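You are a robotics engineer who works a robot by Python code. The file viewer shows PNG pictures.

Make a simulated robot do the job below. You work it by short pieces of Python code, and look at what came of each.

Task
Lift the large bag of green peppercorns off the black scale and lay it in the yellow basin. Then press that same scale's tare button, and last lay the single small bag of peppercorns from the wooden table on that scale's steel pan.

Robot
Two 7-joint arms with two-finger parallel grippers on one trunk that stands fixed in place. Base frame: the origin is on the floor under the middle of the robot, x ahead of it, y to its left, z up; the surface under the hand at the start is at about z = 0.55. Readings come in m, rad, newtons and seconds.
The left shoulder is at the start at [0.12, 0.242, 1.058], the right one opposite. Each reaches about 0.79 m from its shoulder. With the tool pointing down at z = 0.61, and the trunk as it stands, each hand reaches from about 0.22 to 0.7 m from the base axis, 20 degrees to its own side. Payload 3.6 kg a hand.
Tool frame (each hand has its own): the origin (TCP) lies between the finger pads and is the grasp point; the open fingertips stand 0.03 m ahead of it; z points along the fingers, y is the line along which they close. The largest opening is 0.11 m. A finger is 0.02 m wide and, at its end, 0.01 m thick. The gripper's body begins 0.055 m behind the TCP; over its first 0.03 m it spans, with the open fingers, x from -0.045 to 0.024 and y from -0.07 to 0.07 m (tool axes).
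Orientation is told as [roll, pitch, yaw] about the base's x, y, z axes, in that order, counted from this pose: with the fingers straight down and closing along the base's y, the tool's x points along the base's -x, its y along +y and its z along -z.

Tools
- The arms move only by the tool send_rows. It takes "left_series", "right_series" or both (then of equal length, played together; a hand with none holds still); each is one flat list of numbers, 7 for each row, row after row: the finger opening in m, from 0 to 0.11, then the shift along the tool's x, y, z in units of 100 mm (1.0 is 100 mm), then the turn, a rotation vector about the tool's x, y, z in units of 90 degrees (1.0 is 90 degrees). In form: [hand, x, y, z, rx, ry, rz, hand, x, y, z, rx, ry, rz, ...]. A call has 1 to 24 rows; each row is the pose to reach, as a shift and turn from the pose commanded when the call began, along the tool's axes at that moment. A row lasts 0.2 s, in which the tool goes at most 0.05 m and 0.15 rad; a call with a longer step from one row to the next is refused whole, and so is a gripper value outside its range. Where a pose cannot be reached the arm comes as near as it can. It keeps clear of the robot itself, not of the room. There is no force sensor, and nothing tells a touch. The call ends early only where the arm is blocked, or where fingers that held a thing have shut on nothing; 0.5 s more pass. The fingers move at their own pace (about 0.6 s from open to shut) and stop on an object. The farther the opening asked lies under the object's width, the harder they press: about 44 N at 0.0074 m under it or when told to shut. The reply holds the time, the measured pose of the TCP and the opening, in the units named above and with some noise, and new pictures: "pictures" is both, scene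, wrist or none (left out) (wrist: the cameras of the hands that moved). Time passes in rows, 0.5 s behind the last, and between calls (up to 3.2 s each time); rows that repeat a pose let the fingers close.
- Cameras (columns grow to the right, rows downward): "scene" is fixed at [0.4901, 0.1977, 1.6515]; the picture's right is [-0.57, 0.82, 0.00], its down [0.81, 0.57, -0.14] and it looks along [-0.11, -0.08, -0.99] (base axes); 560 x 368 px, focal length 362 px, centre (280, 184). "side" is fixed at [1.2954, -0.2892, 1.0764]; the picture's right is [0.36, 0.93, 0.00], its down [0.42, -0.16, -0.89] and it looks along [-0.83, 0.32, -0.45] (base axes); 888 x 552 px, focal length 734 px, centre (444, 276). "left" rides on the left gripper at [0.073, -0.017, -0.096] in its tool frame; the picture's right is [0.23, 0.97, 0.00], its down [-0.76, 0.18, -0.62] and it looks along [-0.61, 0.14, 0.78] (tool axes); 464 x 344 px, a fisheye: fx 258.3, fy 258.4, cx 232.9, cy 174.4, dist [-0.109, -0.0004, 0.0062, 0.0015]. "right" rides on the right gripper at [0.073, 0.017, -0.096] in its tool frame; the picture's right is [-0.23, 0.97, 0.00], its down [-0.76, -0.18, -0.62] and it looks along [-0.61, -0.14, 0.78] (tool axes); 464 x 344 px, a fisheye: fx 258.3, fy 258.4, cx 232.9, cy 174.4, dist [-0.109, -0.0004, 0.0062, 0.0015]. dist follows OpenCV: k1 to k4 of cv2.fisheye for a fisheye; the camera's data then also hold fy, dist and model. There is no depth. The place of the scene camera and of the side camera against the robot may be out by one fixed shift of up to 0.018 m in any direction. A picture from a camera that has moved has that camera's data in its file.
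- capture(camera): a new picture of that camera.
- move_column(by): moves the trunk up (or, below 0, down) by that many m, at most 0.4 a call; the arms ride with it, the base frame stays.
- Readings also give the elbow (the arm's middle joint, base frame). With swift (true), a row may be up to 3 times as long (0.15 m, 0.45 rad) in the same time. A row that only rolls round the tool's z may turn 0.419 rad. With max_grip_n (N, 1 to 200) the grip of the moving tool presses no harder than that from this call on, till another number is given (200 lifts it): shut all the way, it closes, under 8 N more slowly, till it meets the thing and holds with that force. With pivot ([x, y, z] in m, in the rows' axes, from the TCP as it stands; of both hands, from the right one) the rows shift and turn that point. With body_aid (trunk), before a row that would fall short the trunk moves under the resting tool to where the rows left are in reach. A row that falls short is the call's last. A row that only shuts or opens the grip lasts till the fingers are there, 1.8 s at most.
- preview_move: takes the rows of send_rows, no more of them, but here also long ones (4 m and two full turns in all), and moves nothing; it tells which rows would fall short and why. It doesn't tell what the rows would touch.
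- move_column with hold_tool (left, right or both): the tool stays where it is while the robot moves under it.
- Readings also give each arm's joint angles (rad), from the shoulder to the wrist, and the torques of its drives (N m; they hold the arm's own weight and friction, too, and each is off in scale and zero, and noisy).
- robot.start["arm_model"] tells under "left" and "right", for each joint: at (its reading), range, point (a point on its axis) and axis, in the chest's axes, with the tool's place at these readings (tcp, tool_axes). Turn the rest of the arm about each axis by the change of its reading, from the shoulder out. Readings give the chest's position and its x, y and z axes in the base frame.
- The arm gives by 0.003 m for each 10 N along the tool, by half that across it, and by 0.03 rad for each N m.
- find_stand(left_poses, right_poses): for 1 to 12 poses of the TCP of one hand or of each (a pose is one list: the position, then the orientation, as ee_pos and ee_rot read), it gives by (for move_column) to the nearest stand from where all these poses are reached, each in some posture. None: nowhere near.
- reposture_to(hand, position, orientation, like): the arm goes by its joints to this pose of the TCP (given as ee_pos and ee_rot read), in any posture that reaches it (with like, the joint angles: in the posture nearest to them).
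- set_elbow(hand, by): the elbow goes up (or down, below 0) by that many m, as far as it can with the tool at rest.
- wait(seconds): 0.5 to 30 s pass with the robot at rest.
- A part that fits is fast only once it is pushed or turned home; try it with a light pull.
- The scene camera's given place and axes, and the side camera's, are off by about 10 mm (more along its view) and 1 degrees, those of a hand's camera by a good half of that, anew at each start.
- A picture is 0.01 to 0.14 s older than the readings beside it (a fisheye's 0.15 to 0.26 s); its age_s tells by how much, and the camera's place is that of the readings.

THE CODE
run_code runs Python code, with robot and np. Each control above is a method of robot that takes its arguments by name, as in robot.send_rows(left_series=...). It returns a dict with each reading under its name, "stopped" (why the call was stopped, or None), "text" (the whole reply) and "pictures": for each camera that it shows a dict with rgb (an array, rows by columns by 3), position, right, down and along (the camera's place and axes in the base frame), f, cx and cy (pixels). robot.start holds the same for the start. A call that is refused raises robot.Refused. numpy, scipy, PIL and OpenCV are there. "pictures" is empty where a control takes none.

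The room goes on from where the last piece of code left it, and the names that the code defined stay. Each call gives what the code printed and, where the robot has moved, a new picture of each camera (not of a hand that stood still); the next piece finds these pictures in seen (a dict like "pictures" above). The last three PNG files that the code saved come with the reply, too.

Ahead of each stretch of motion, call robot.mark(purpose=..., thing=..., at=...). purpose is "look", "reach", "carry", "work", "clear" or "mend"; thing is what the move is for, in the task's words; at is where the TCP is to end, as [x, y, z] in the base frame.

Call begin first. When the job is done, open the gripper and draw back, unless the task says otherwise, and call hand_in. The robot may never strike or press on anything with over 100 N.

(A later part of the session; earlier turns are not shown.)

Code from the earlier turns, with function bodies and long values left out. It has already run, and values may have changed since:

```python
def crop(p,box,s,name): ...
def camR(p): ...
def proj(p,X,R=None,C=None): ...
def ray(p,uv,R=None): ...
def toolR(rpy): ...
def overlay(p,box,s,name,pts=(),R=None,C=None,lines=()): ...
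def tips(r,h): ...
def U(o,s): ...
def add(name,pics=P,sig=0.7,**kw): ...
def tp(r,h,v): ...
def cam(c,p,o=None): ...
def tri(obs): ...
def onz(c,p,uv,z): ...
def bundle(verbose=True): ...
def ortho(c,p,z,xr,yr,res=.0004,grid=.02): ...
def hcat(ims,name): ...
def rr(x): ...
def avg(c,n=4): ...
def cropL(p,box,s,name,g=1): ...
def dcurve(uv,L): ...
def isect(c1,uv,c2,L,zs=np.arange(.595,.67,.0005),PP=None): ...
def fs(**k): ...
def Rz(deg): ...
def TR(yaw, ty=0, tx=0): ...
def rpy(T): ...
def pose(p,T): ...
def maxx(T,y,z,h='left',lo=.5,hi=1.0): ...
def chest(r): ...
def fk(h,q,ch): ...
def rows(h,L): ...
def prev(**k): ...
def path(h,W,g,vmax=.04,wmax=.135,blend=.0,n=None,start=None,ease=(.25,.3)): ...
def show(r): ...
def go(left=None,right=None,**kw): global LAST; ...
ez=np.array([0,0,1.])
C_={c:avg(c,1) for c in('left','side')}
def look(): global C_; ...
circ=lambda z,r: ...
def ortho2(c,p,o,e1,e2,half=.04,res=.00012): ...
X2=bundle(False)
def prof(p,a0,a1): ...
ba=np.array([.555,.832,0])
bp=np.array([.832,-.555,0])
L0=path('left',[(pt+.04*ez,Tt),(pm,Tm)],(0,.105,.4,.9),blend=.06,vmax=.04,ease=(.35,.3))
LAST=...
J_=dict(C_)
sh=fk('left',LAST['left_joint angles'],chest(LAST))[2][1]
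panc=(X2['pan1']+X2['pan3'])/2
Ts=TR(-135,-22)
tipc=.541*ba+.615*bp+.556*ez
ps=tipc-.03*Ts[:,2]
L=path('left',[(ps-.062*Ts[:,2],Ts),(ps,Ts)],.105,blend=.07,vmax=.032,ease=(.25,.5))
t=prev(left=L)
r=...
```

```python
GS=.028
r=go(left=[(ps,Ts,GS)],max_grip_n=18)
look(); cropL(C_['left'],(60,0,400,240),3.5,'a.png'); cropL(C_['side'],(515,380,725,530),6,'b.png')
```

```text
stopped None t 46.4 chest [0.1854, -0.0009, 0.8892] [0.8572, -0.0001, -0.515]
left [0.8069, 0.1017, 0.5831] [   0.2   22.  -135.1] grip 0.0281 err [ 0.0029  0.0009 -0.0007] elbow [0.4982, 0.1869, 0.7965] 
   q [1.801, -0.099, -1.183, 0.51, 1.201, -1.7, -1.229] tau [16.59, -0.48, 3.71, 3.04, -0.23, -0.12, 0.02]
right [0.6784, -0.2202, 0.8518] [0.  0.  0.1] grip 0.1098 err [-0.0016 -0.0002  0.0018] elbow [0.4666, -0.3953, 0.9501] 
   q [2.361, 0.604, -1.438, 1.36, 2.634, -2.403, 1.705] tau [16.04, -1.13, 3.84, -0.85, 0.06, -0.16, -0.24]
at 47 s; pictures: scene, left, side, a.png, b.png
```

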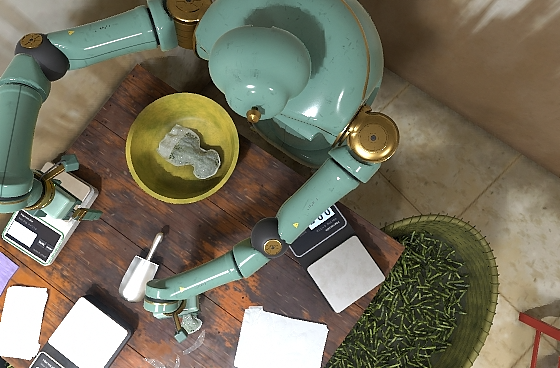

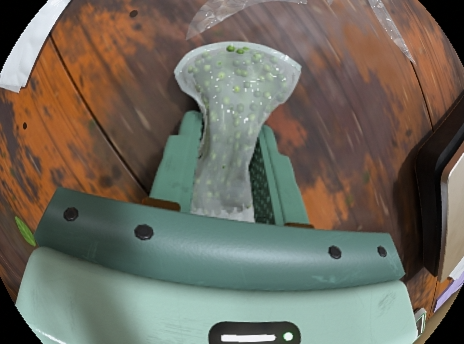

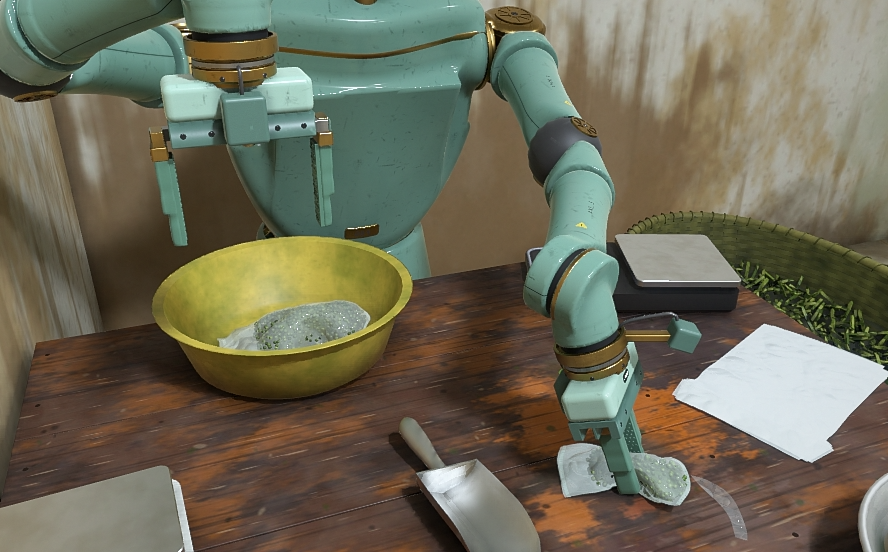

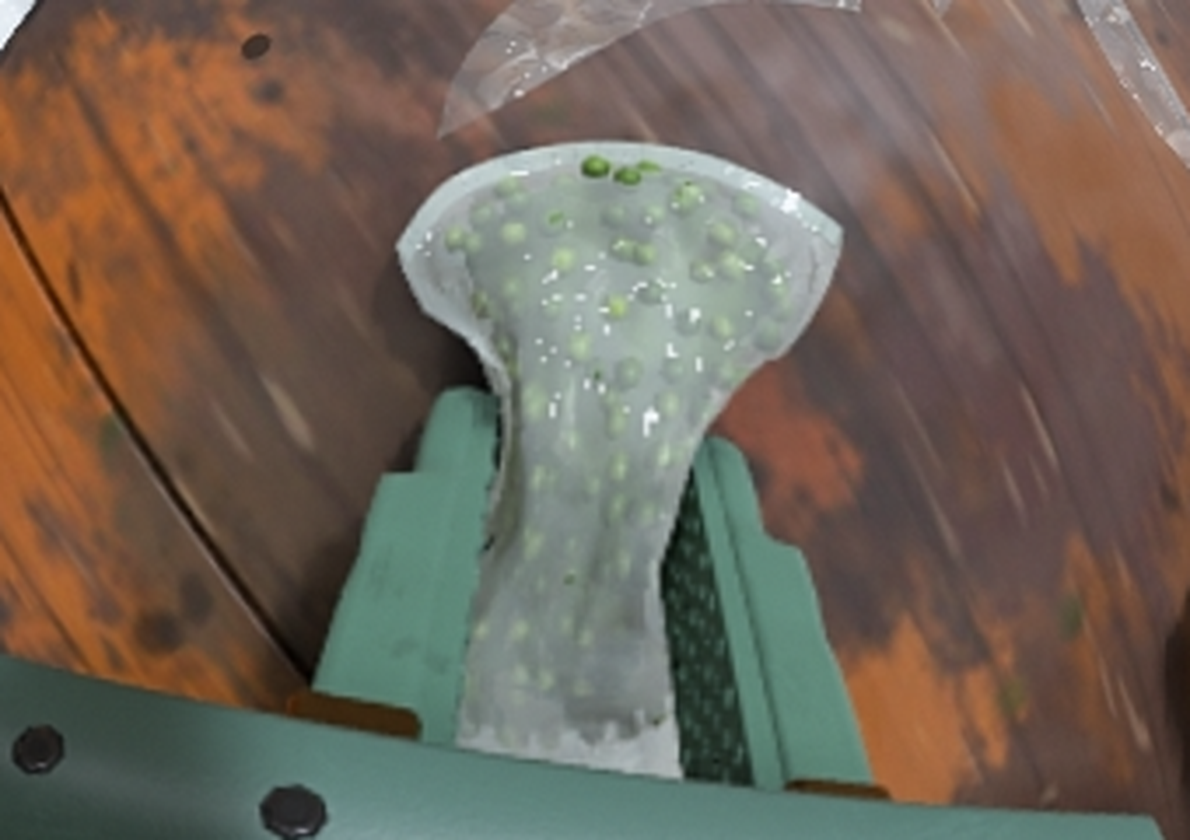

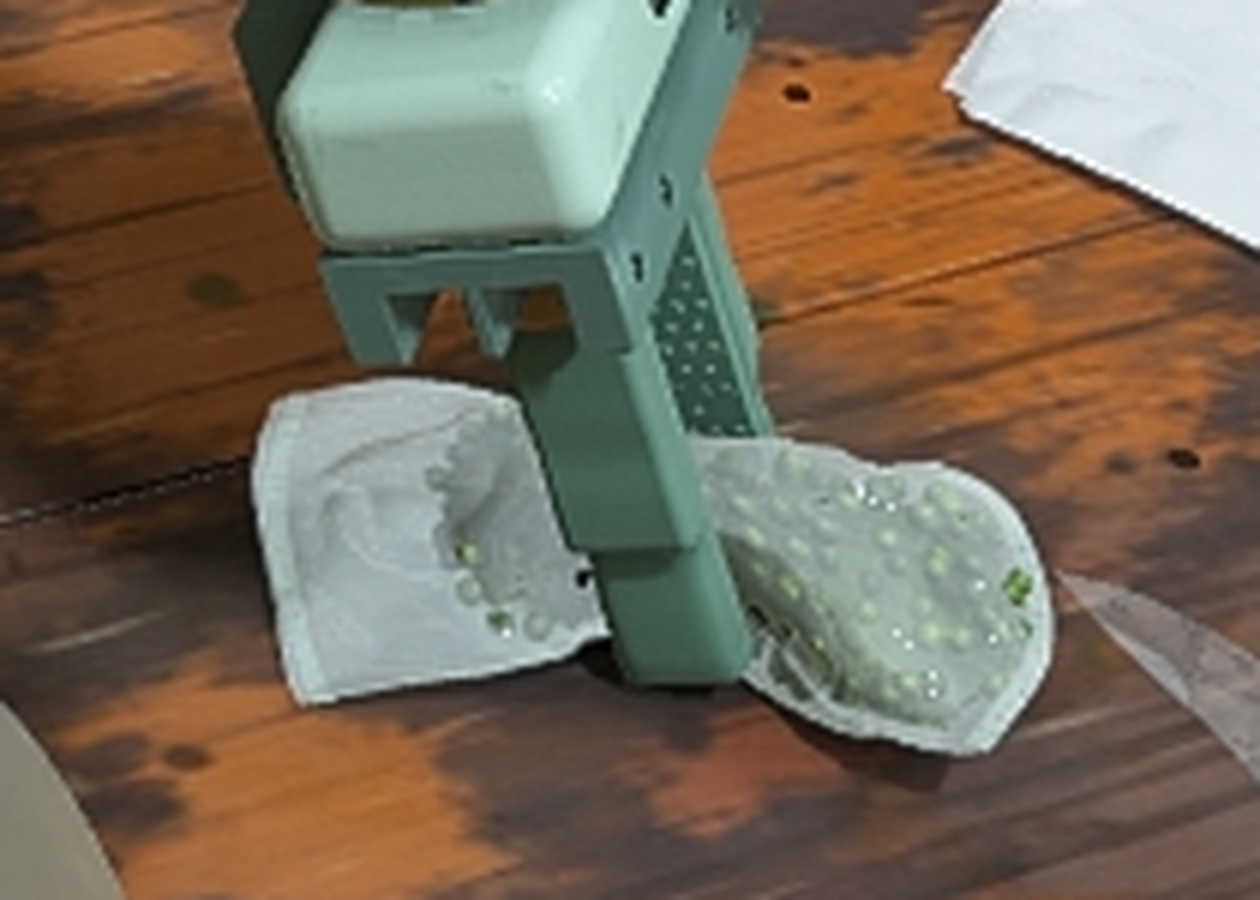

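```python
GS=.018
pl=ps+np.array([-.035,.015,.085])
L=[(ps+.0007*ez,Ts,GS),(ps+.0015*ez,Ts,GS)]+path('left',[(ps+[-.003,0,.04],Ts),(pl,TR(-133,-22))],GS,n=6,blend=.12,start=(ps+.0015*ez,Ts),ease=(.5,.25))
Tp=TR(-107,-22); dirb=Tp[:,2]*[1,1,0]; dirb/=np.linalg.norm(dirb)
tipp=np.r_[panc[:2],.6032+.0075]+.014*dirb; pq=tipp-.03*Tp[:,2]
L2=path('left',[([.60,.31,.705],TR(-115,-22)),(pq+[.008,-.004,.06],Tp),(pq,Tp)],GS,start=L[-1][:2],blend=.06,vmax=.044,ease=(.2,.45))
t=prev(left=L); print(t,len(L2),prev(left=L[-1:]+L2),np.linalg.norm(tipp-.22*Tp[:,2]-sh))
if t.startswith('every'):
    robot.mark(purpose='carry',thing='small bag of peppercorns',at=pq.tolist())
    r=go(left=L)
    look(); cropL(C_['left'],(60,0,400,240),3.5,'a.png'); cropL(C_['side'],(515,300,725,450),6,'b.png')
```

```text
every row is in reach 17 every row is in reach 0.26878998882148164
stopped None t 49.2 chest [0.1855, -0.0011, 0.8892] [0.8572, 0.0001, -0.515]
left [0.7704, 0.1149, 0.6679] [   0.    22.1 -133.3] grip 0.0186 err [ 0.0014 -0.0009 -0.0009] elbow [0.5034, 0.2507, 0.7949] 
   q [1.792, 0.106, -1.061, 1.049, 1.461, -2.251, -0.806] tau [17.12, 0.54, 6.11, 3.44, -0.21, -0.35, 0.07]
right [0.6785, -0.2204, 0.8516] [0.  0.1 0.1] grip 0.1098 err [-0.0015 -0.0004  0.0016] elbow [0.4666, -0.3953, 0.9501] 
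   q [2.361, 0.604, -1.438, 1.36, 2.634, -2.403, 1.705] tau [16.64, -1.65, 3.7, -1.21, 0.07, -0.19, -0.22]
at 50 s; pictures: scene, left, side, a.png, b.png
```

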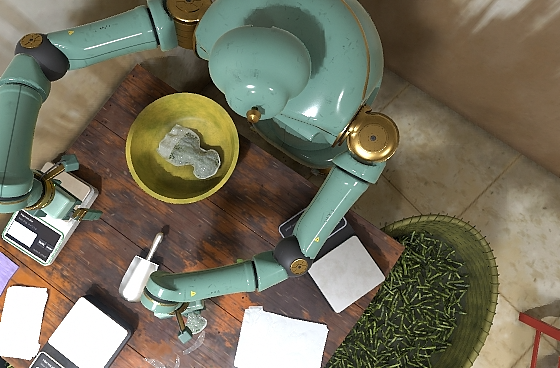

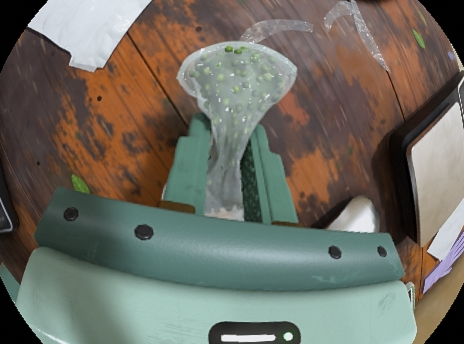

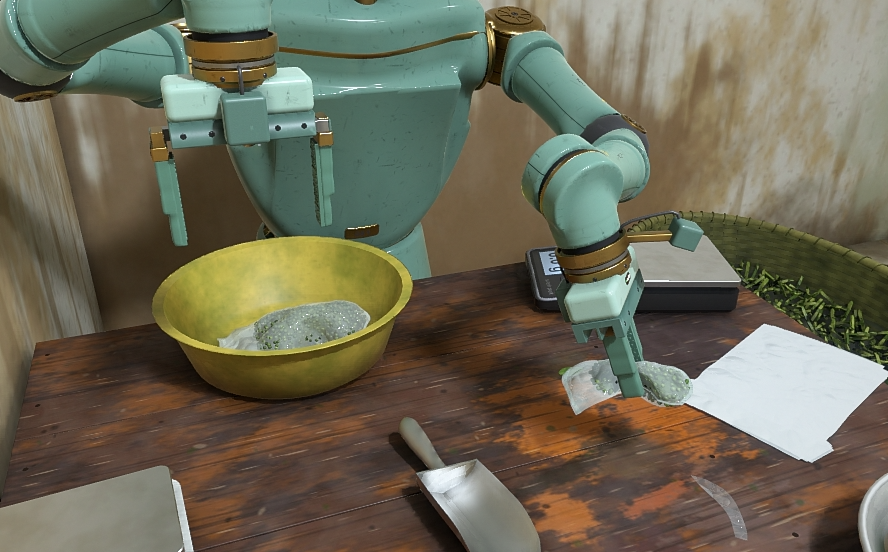

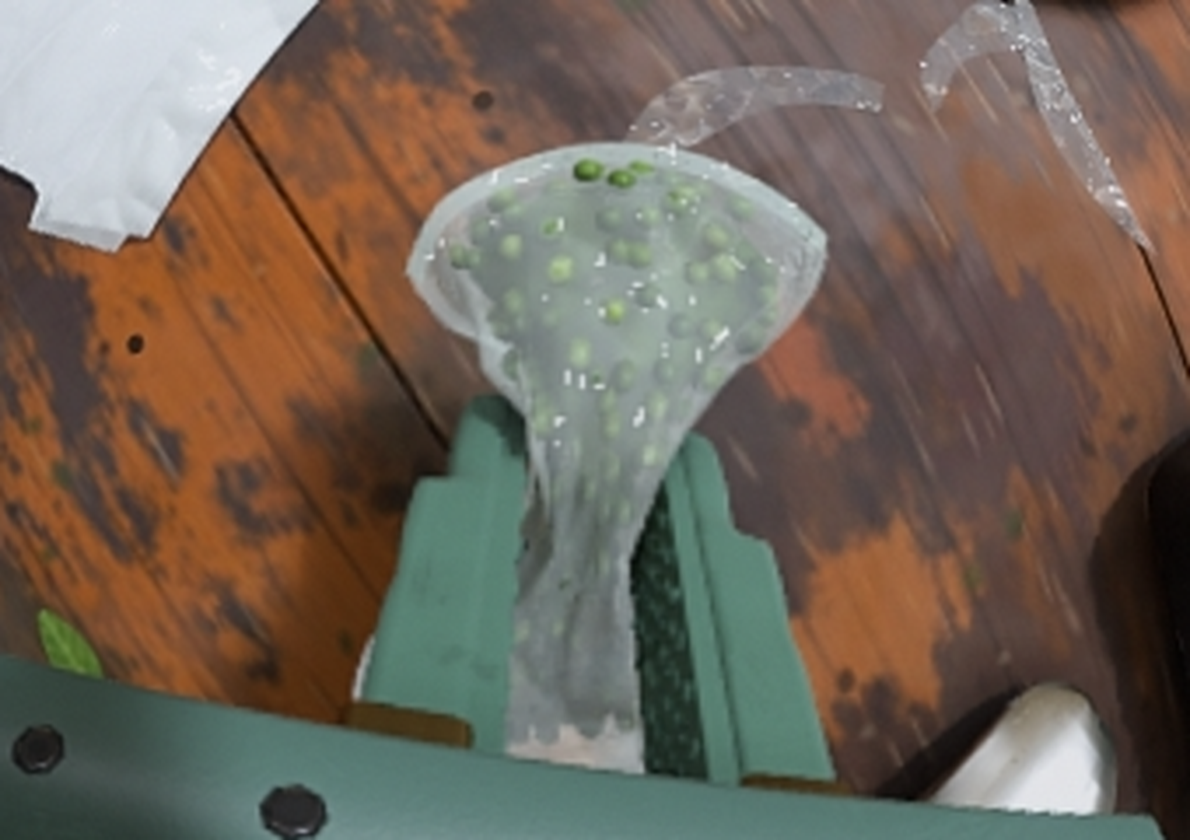

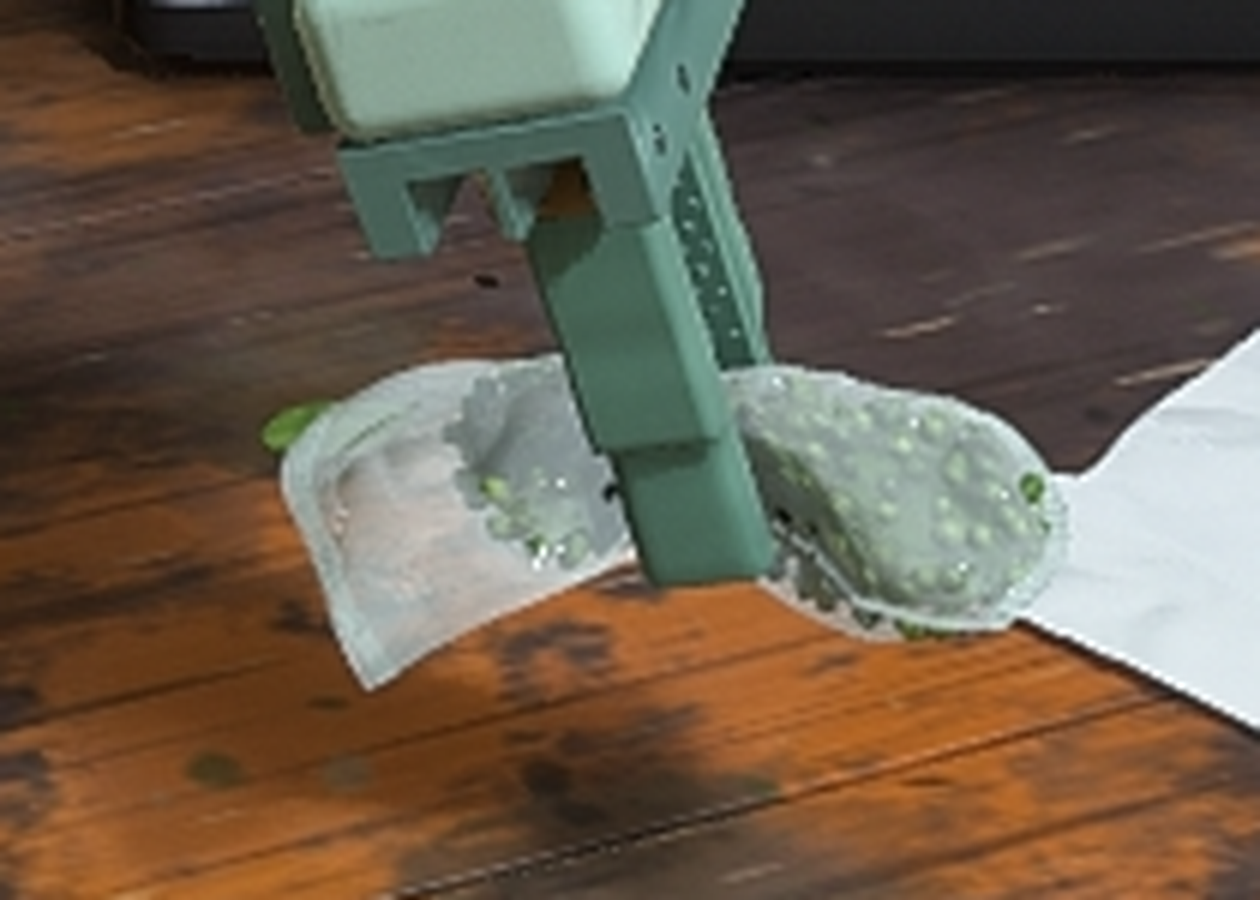

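```python
t=prev(left=L2); print(t)
if t.startswith('every'):
    robot.mark(purpose='carry',thing='small bag of peppercorns',at=pq.tolist())
    r=go(left=L2)
    look(); cropL(C_['left'],(60,0,400,240),3.5,'a.png'); cropL(C_['side'],(520,170,760,320),5.5,'b.png')
```

```text
every row is in reach
stopped None t 53.4 chest [0.1864, -0.0002, 0.8884] [0.857, 0.0, -0.5153]
left [0.4661, 0.4089, 0.639] [  -0.1   22.  -107.1] grip 0.0186 err [0.0022 0.0014 0.0005] elbow [0.2512, 0.5509, 0.8617] 
   q [1.609, 1.497, -1.318, 2.416, 1.738, -2.047, -0.246] tau [5.18, 6.08, 6.57, 0.92, -0.22, -0.22, 0.03]
right [0.6782, -0.2202, 0.852] [0.  0.  0.1] grip 0.1098 err [-0.0018 -0.0002  0.002 ] elbow [0.4666, -0.3953, 0.9501] 
   q [2.363, 0.604, -1.438, 1.36, 2.635, -2.405, 1.705] tau [15.99, -0.98, 3.6, -1.33, 0.05, -0.12, -0.18]
at 54 s; pictures: scene, left, side, a.png, b.png
```

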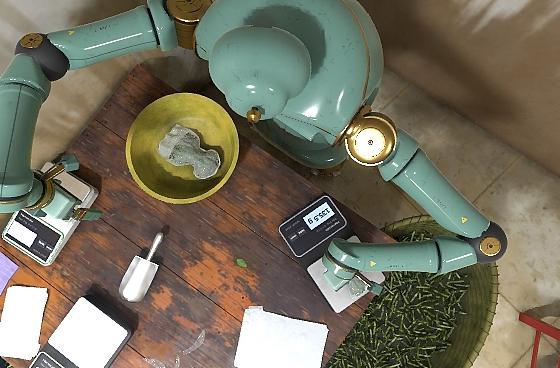

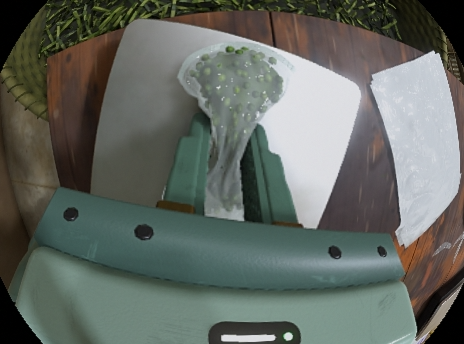

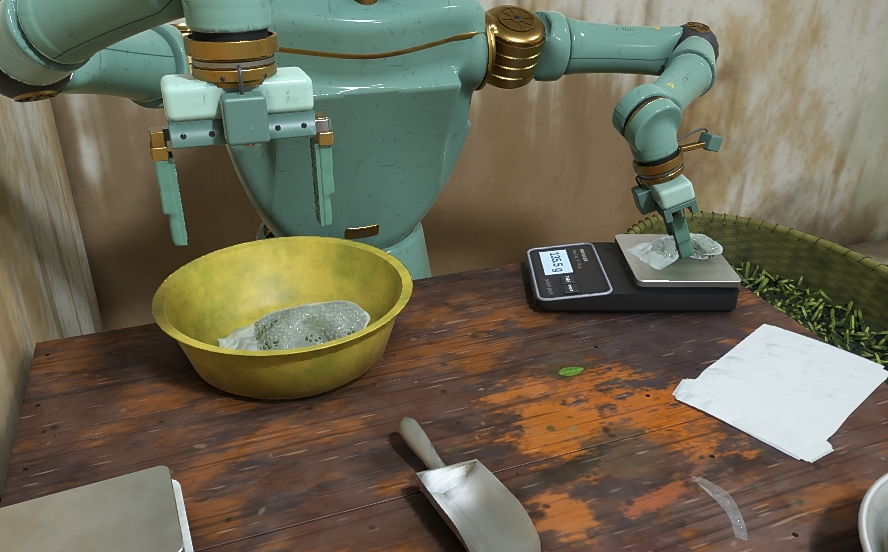

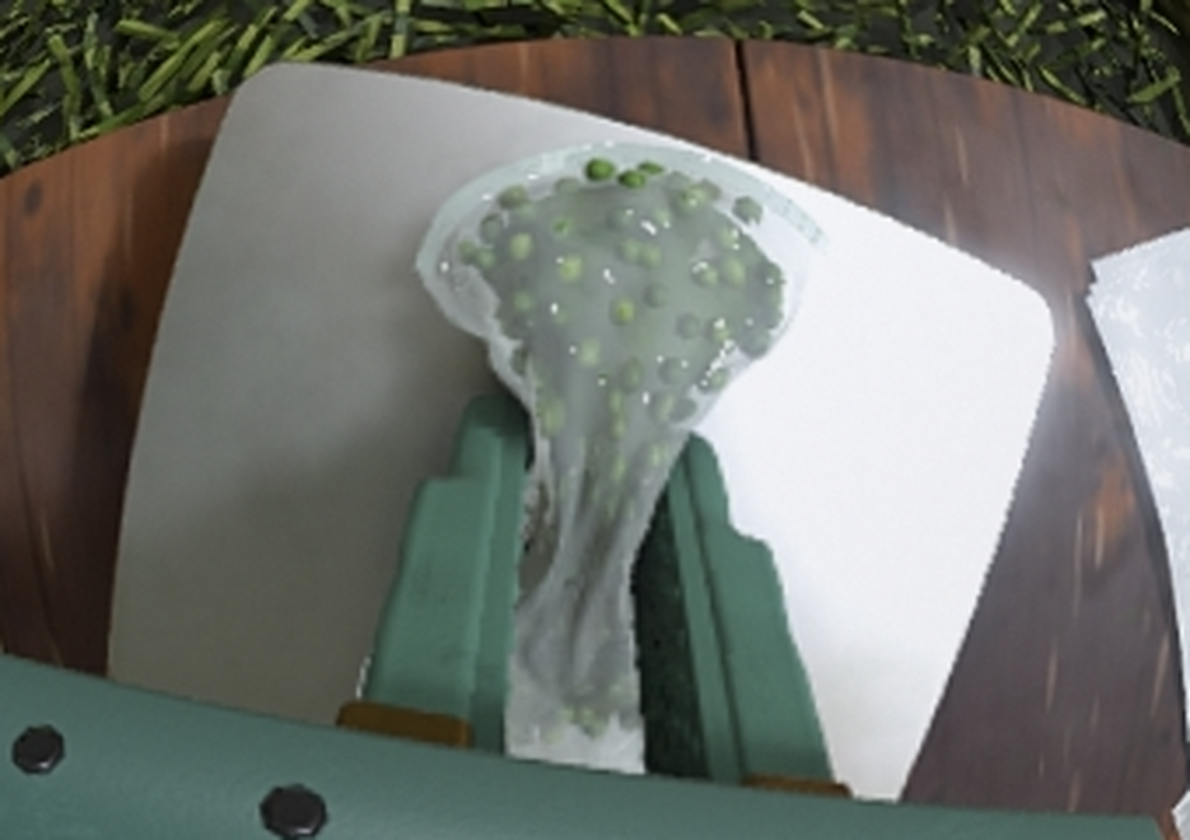

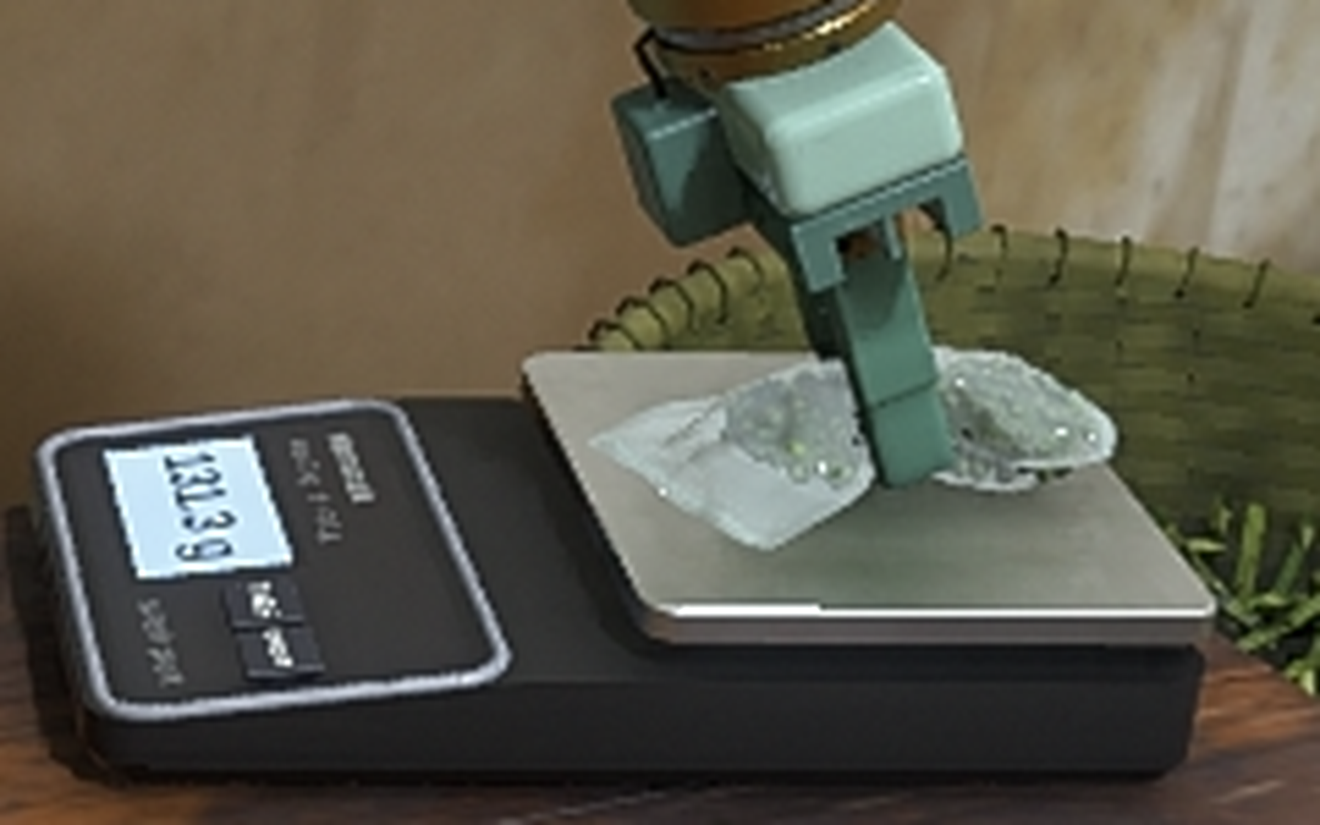

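```python
pe_=pq+np.array([.015,0,.14]); Te=TR(-107,-14)
L=[(pq,Tp,.105)]+path('left',[(pe_,Te)],.105,vmax=.035,ease=(.45,.35))
t=prev(left=L); print(t)
if t.startswith('every'):
    robot.mark(purpose='clear',thing='small bag of peppercorns',at=pe_.tolist())
    r=go(left=L)
    look(); cropL(C_['side'],(520,120,780,320),5,'b.png')
```

```text
every row is in reach
stopped None t 59.5 chest [0.1865, -0.0003, 0.8884] [0.8569, 0.0, -0.5155]
left [0.4809, 0.4067, 0.7788] [   0.1   14.  -107.4] grip 0.1044 err [ 0.002  -0.0008  0.0003] elbow [0.258, 0.5474, 0.8785] 
   q [1.927, 1.475, -1.051, 2.286, 2.576, -2.545, -0.093] tau [5.83, 2.55, 6.65, -0.98, -0.13, -0.29, 0.08]
right [0.6783, -0.2202, 0.8518] [0.  0.  0.1] grip 0.1098 err [-0.0017 -0.0002  0.0018] elbow [0.4666, -0.3953, 0.9501] 
   q [2.363, 0.604, -1.438, 1.36, 2.635, -2.405, 1.705] tau [16.02, -1.93, 3.86, -1.08, 0.05, -0.12, -0.28]
at 60 s; pictures: scene, left, side, b.png
```

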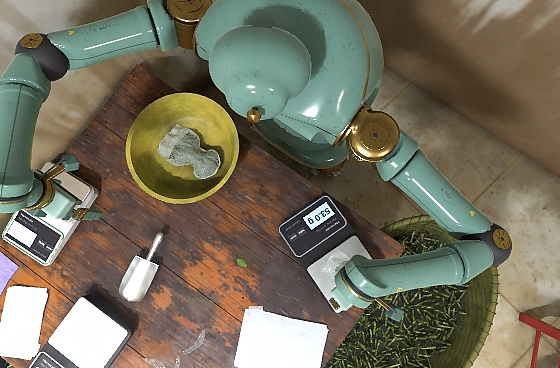

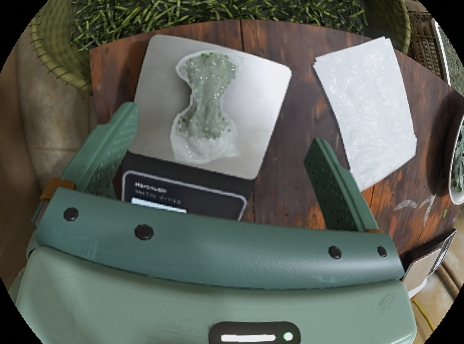

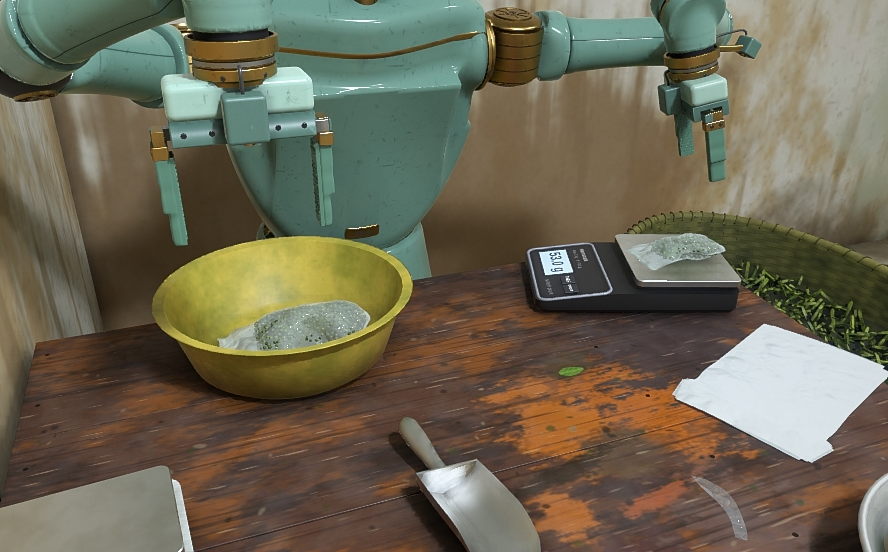

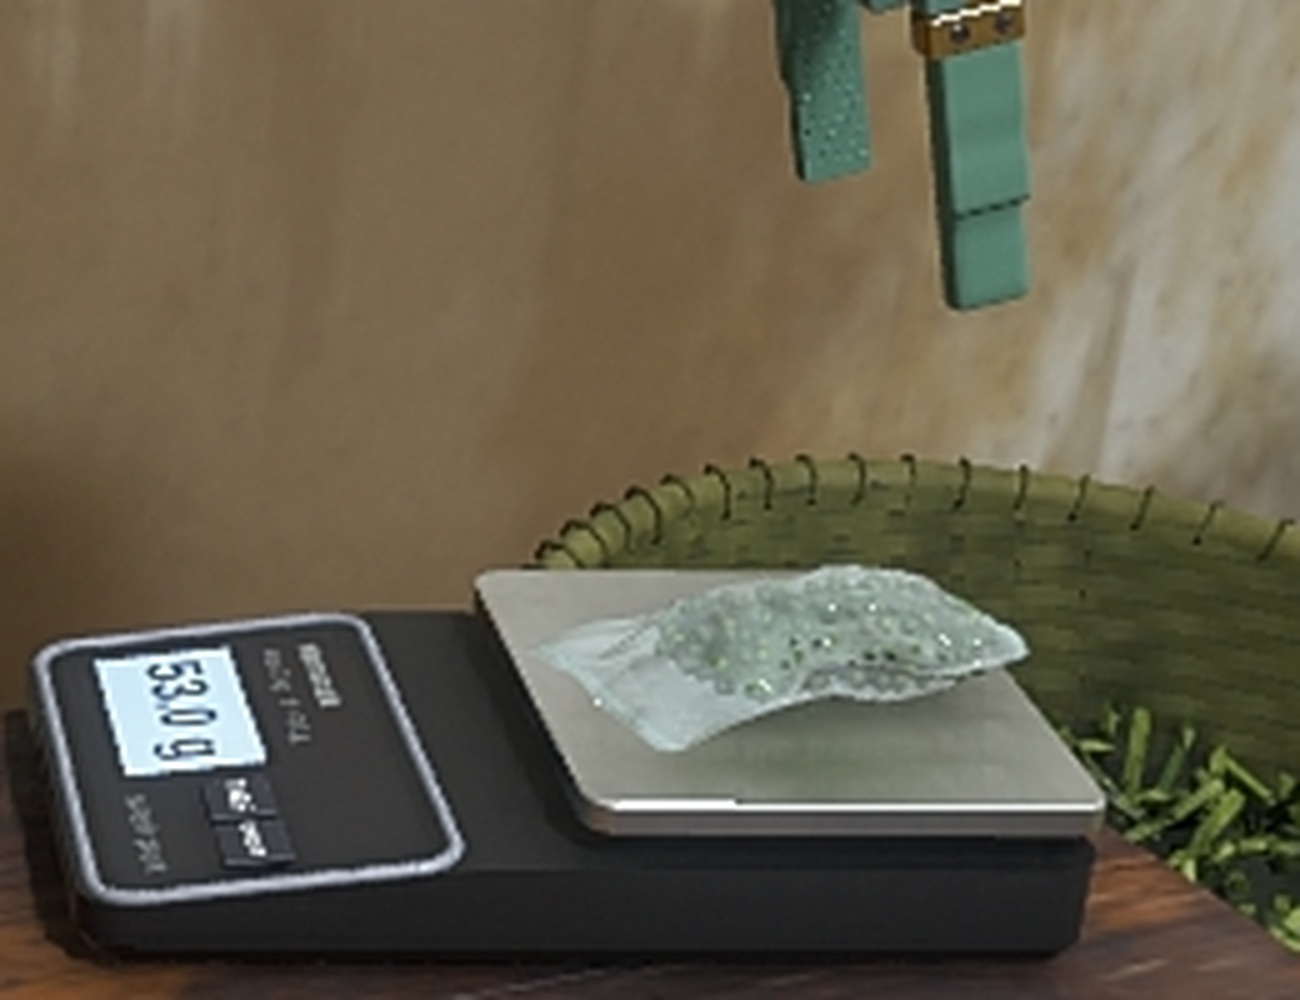

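Request:
hand_in()

```text
Handed in.
```

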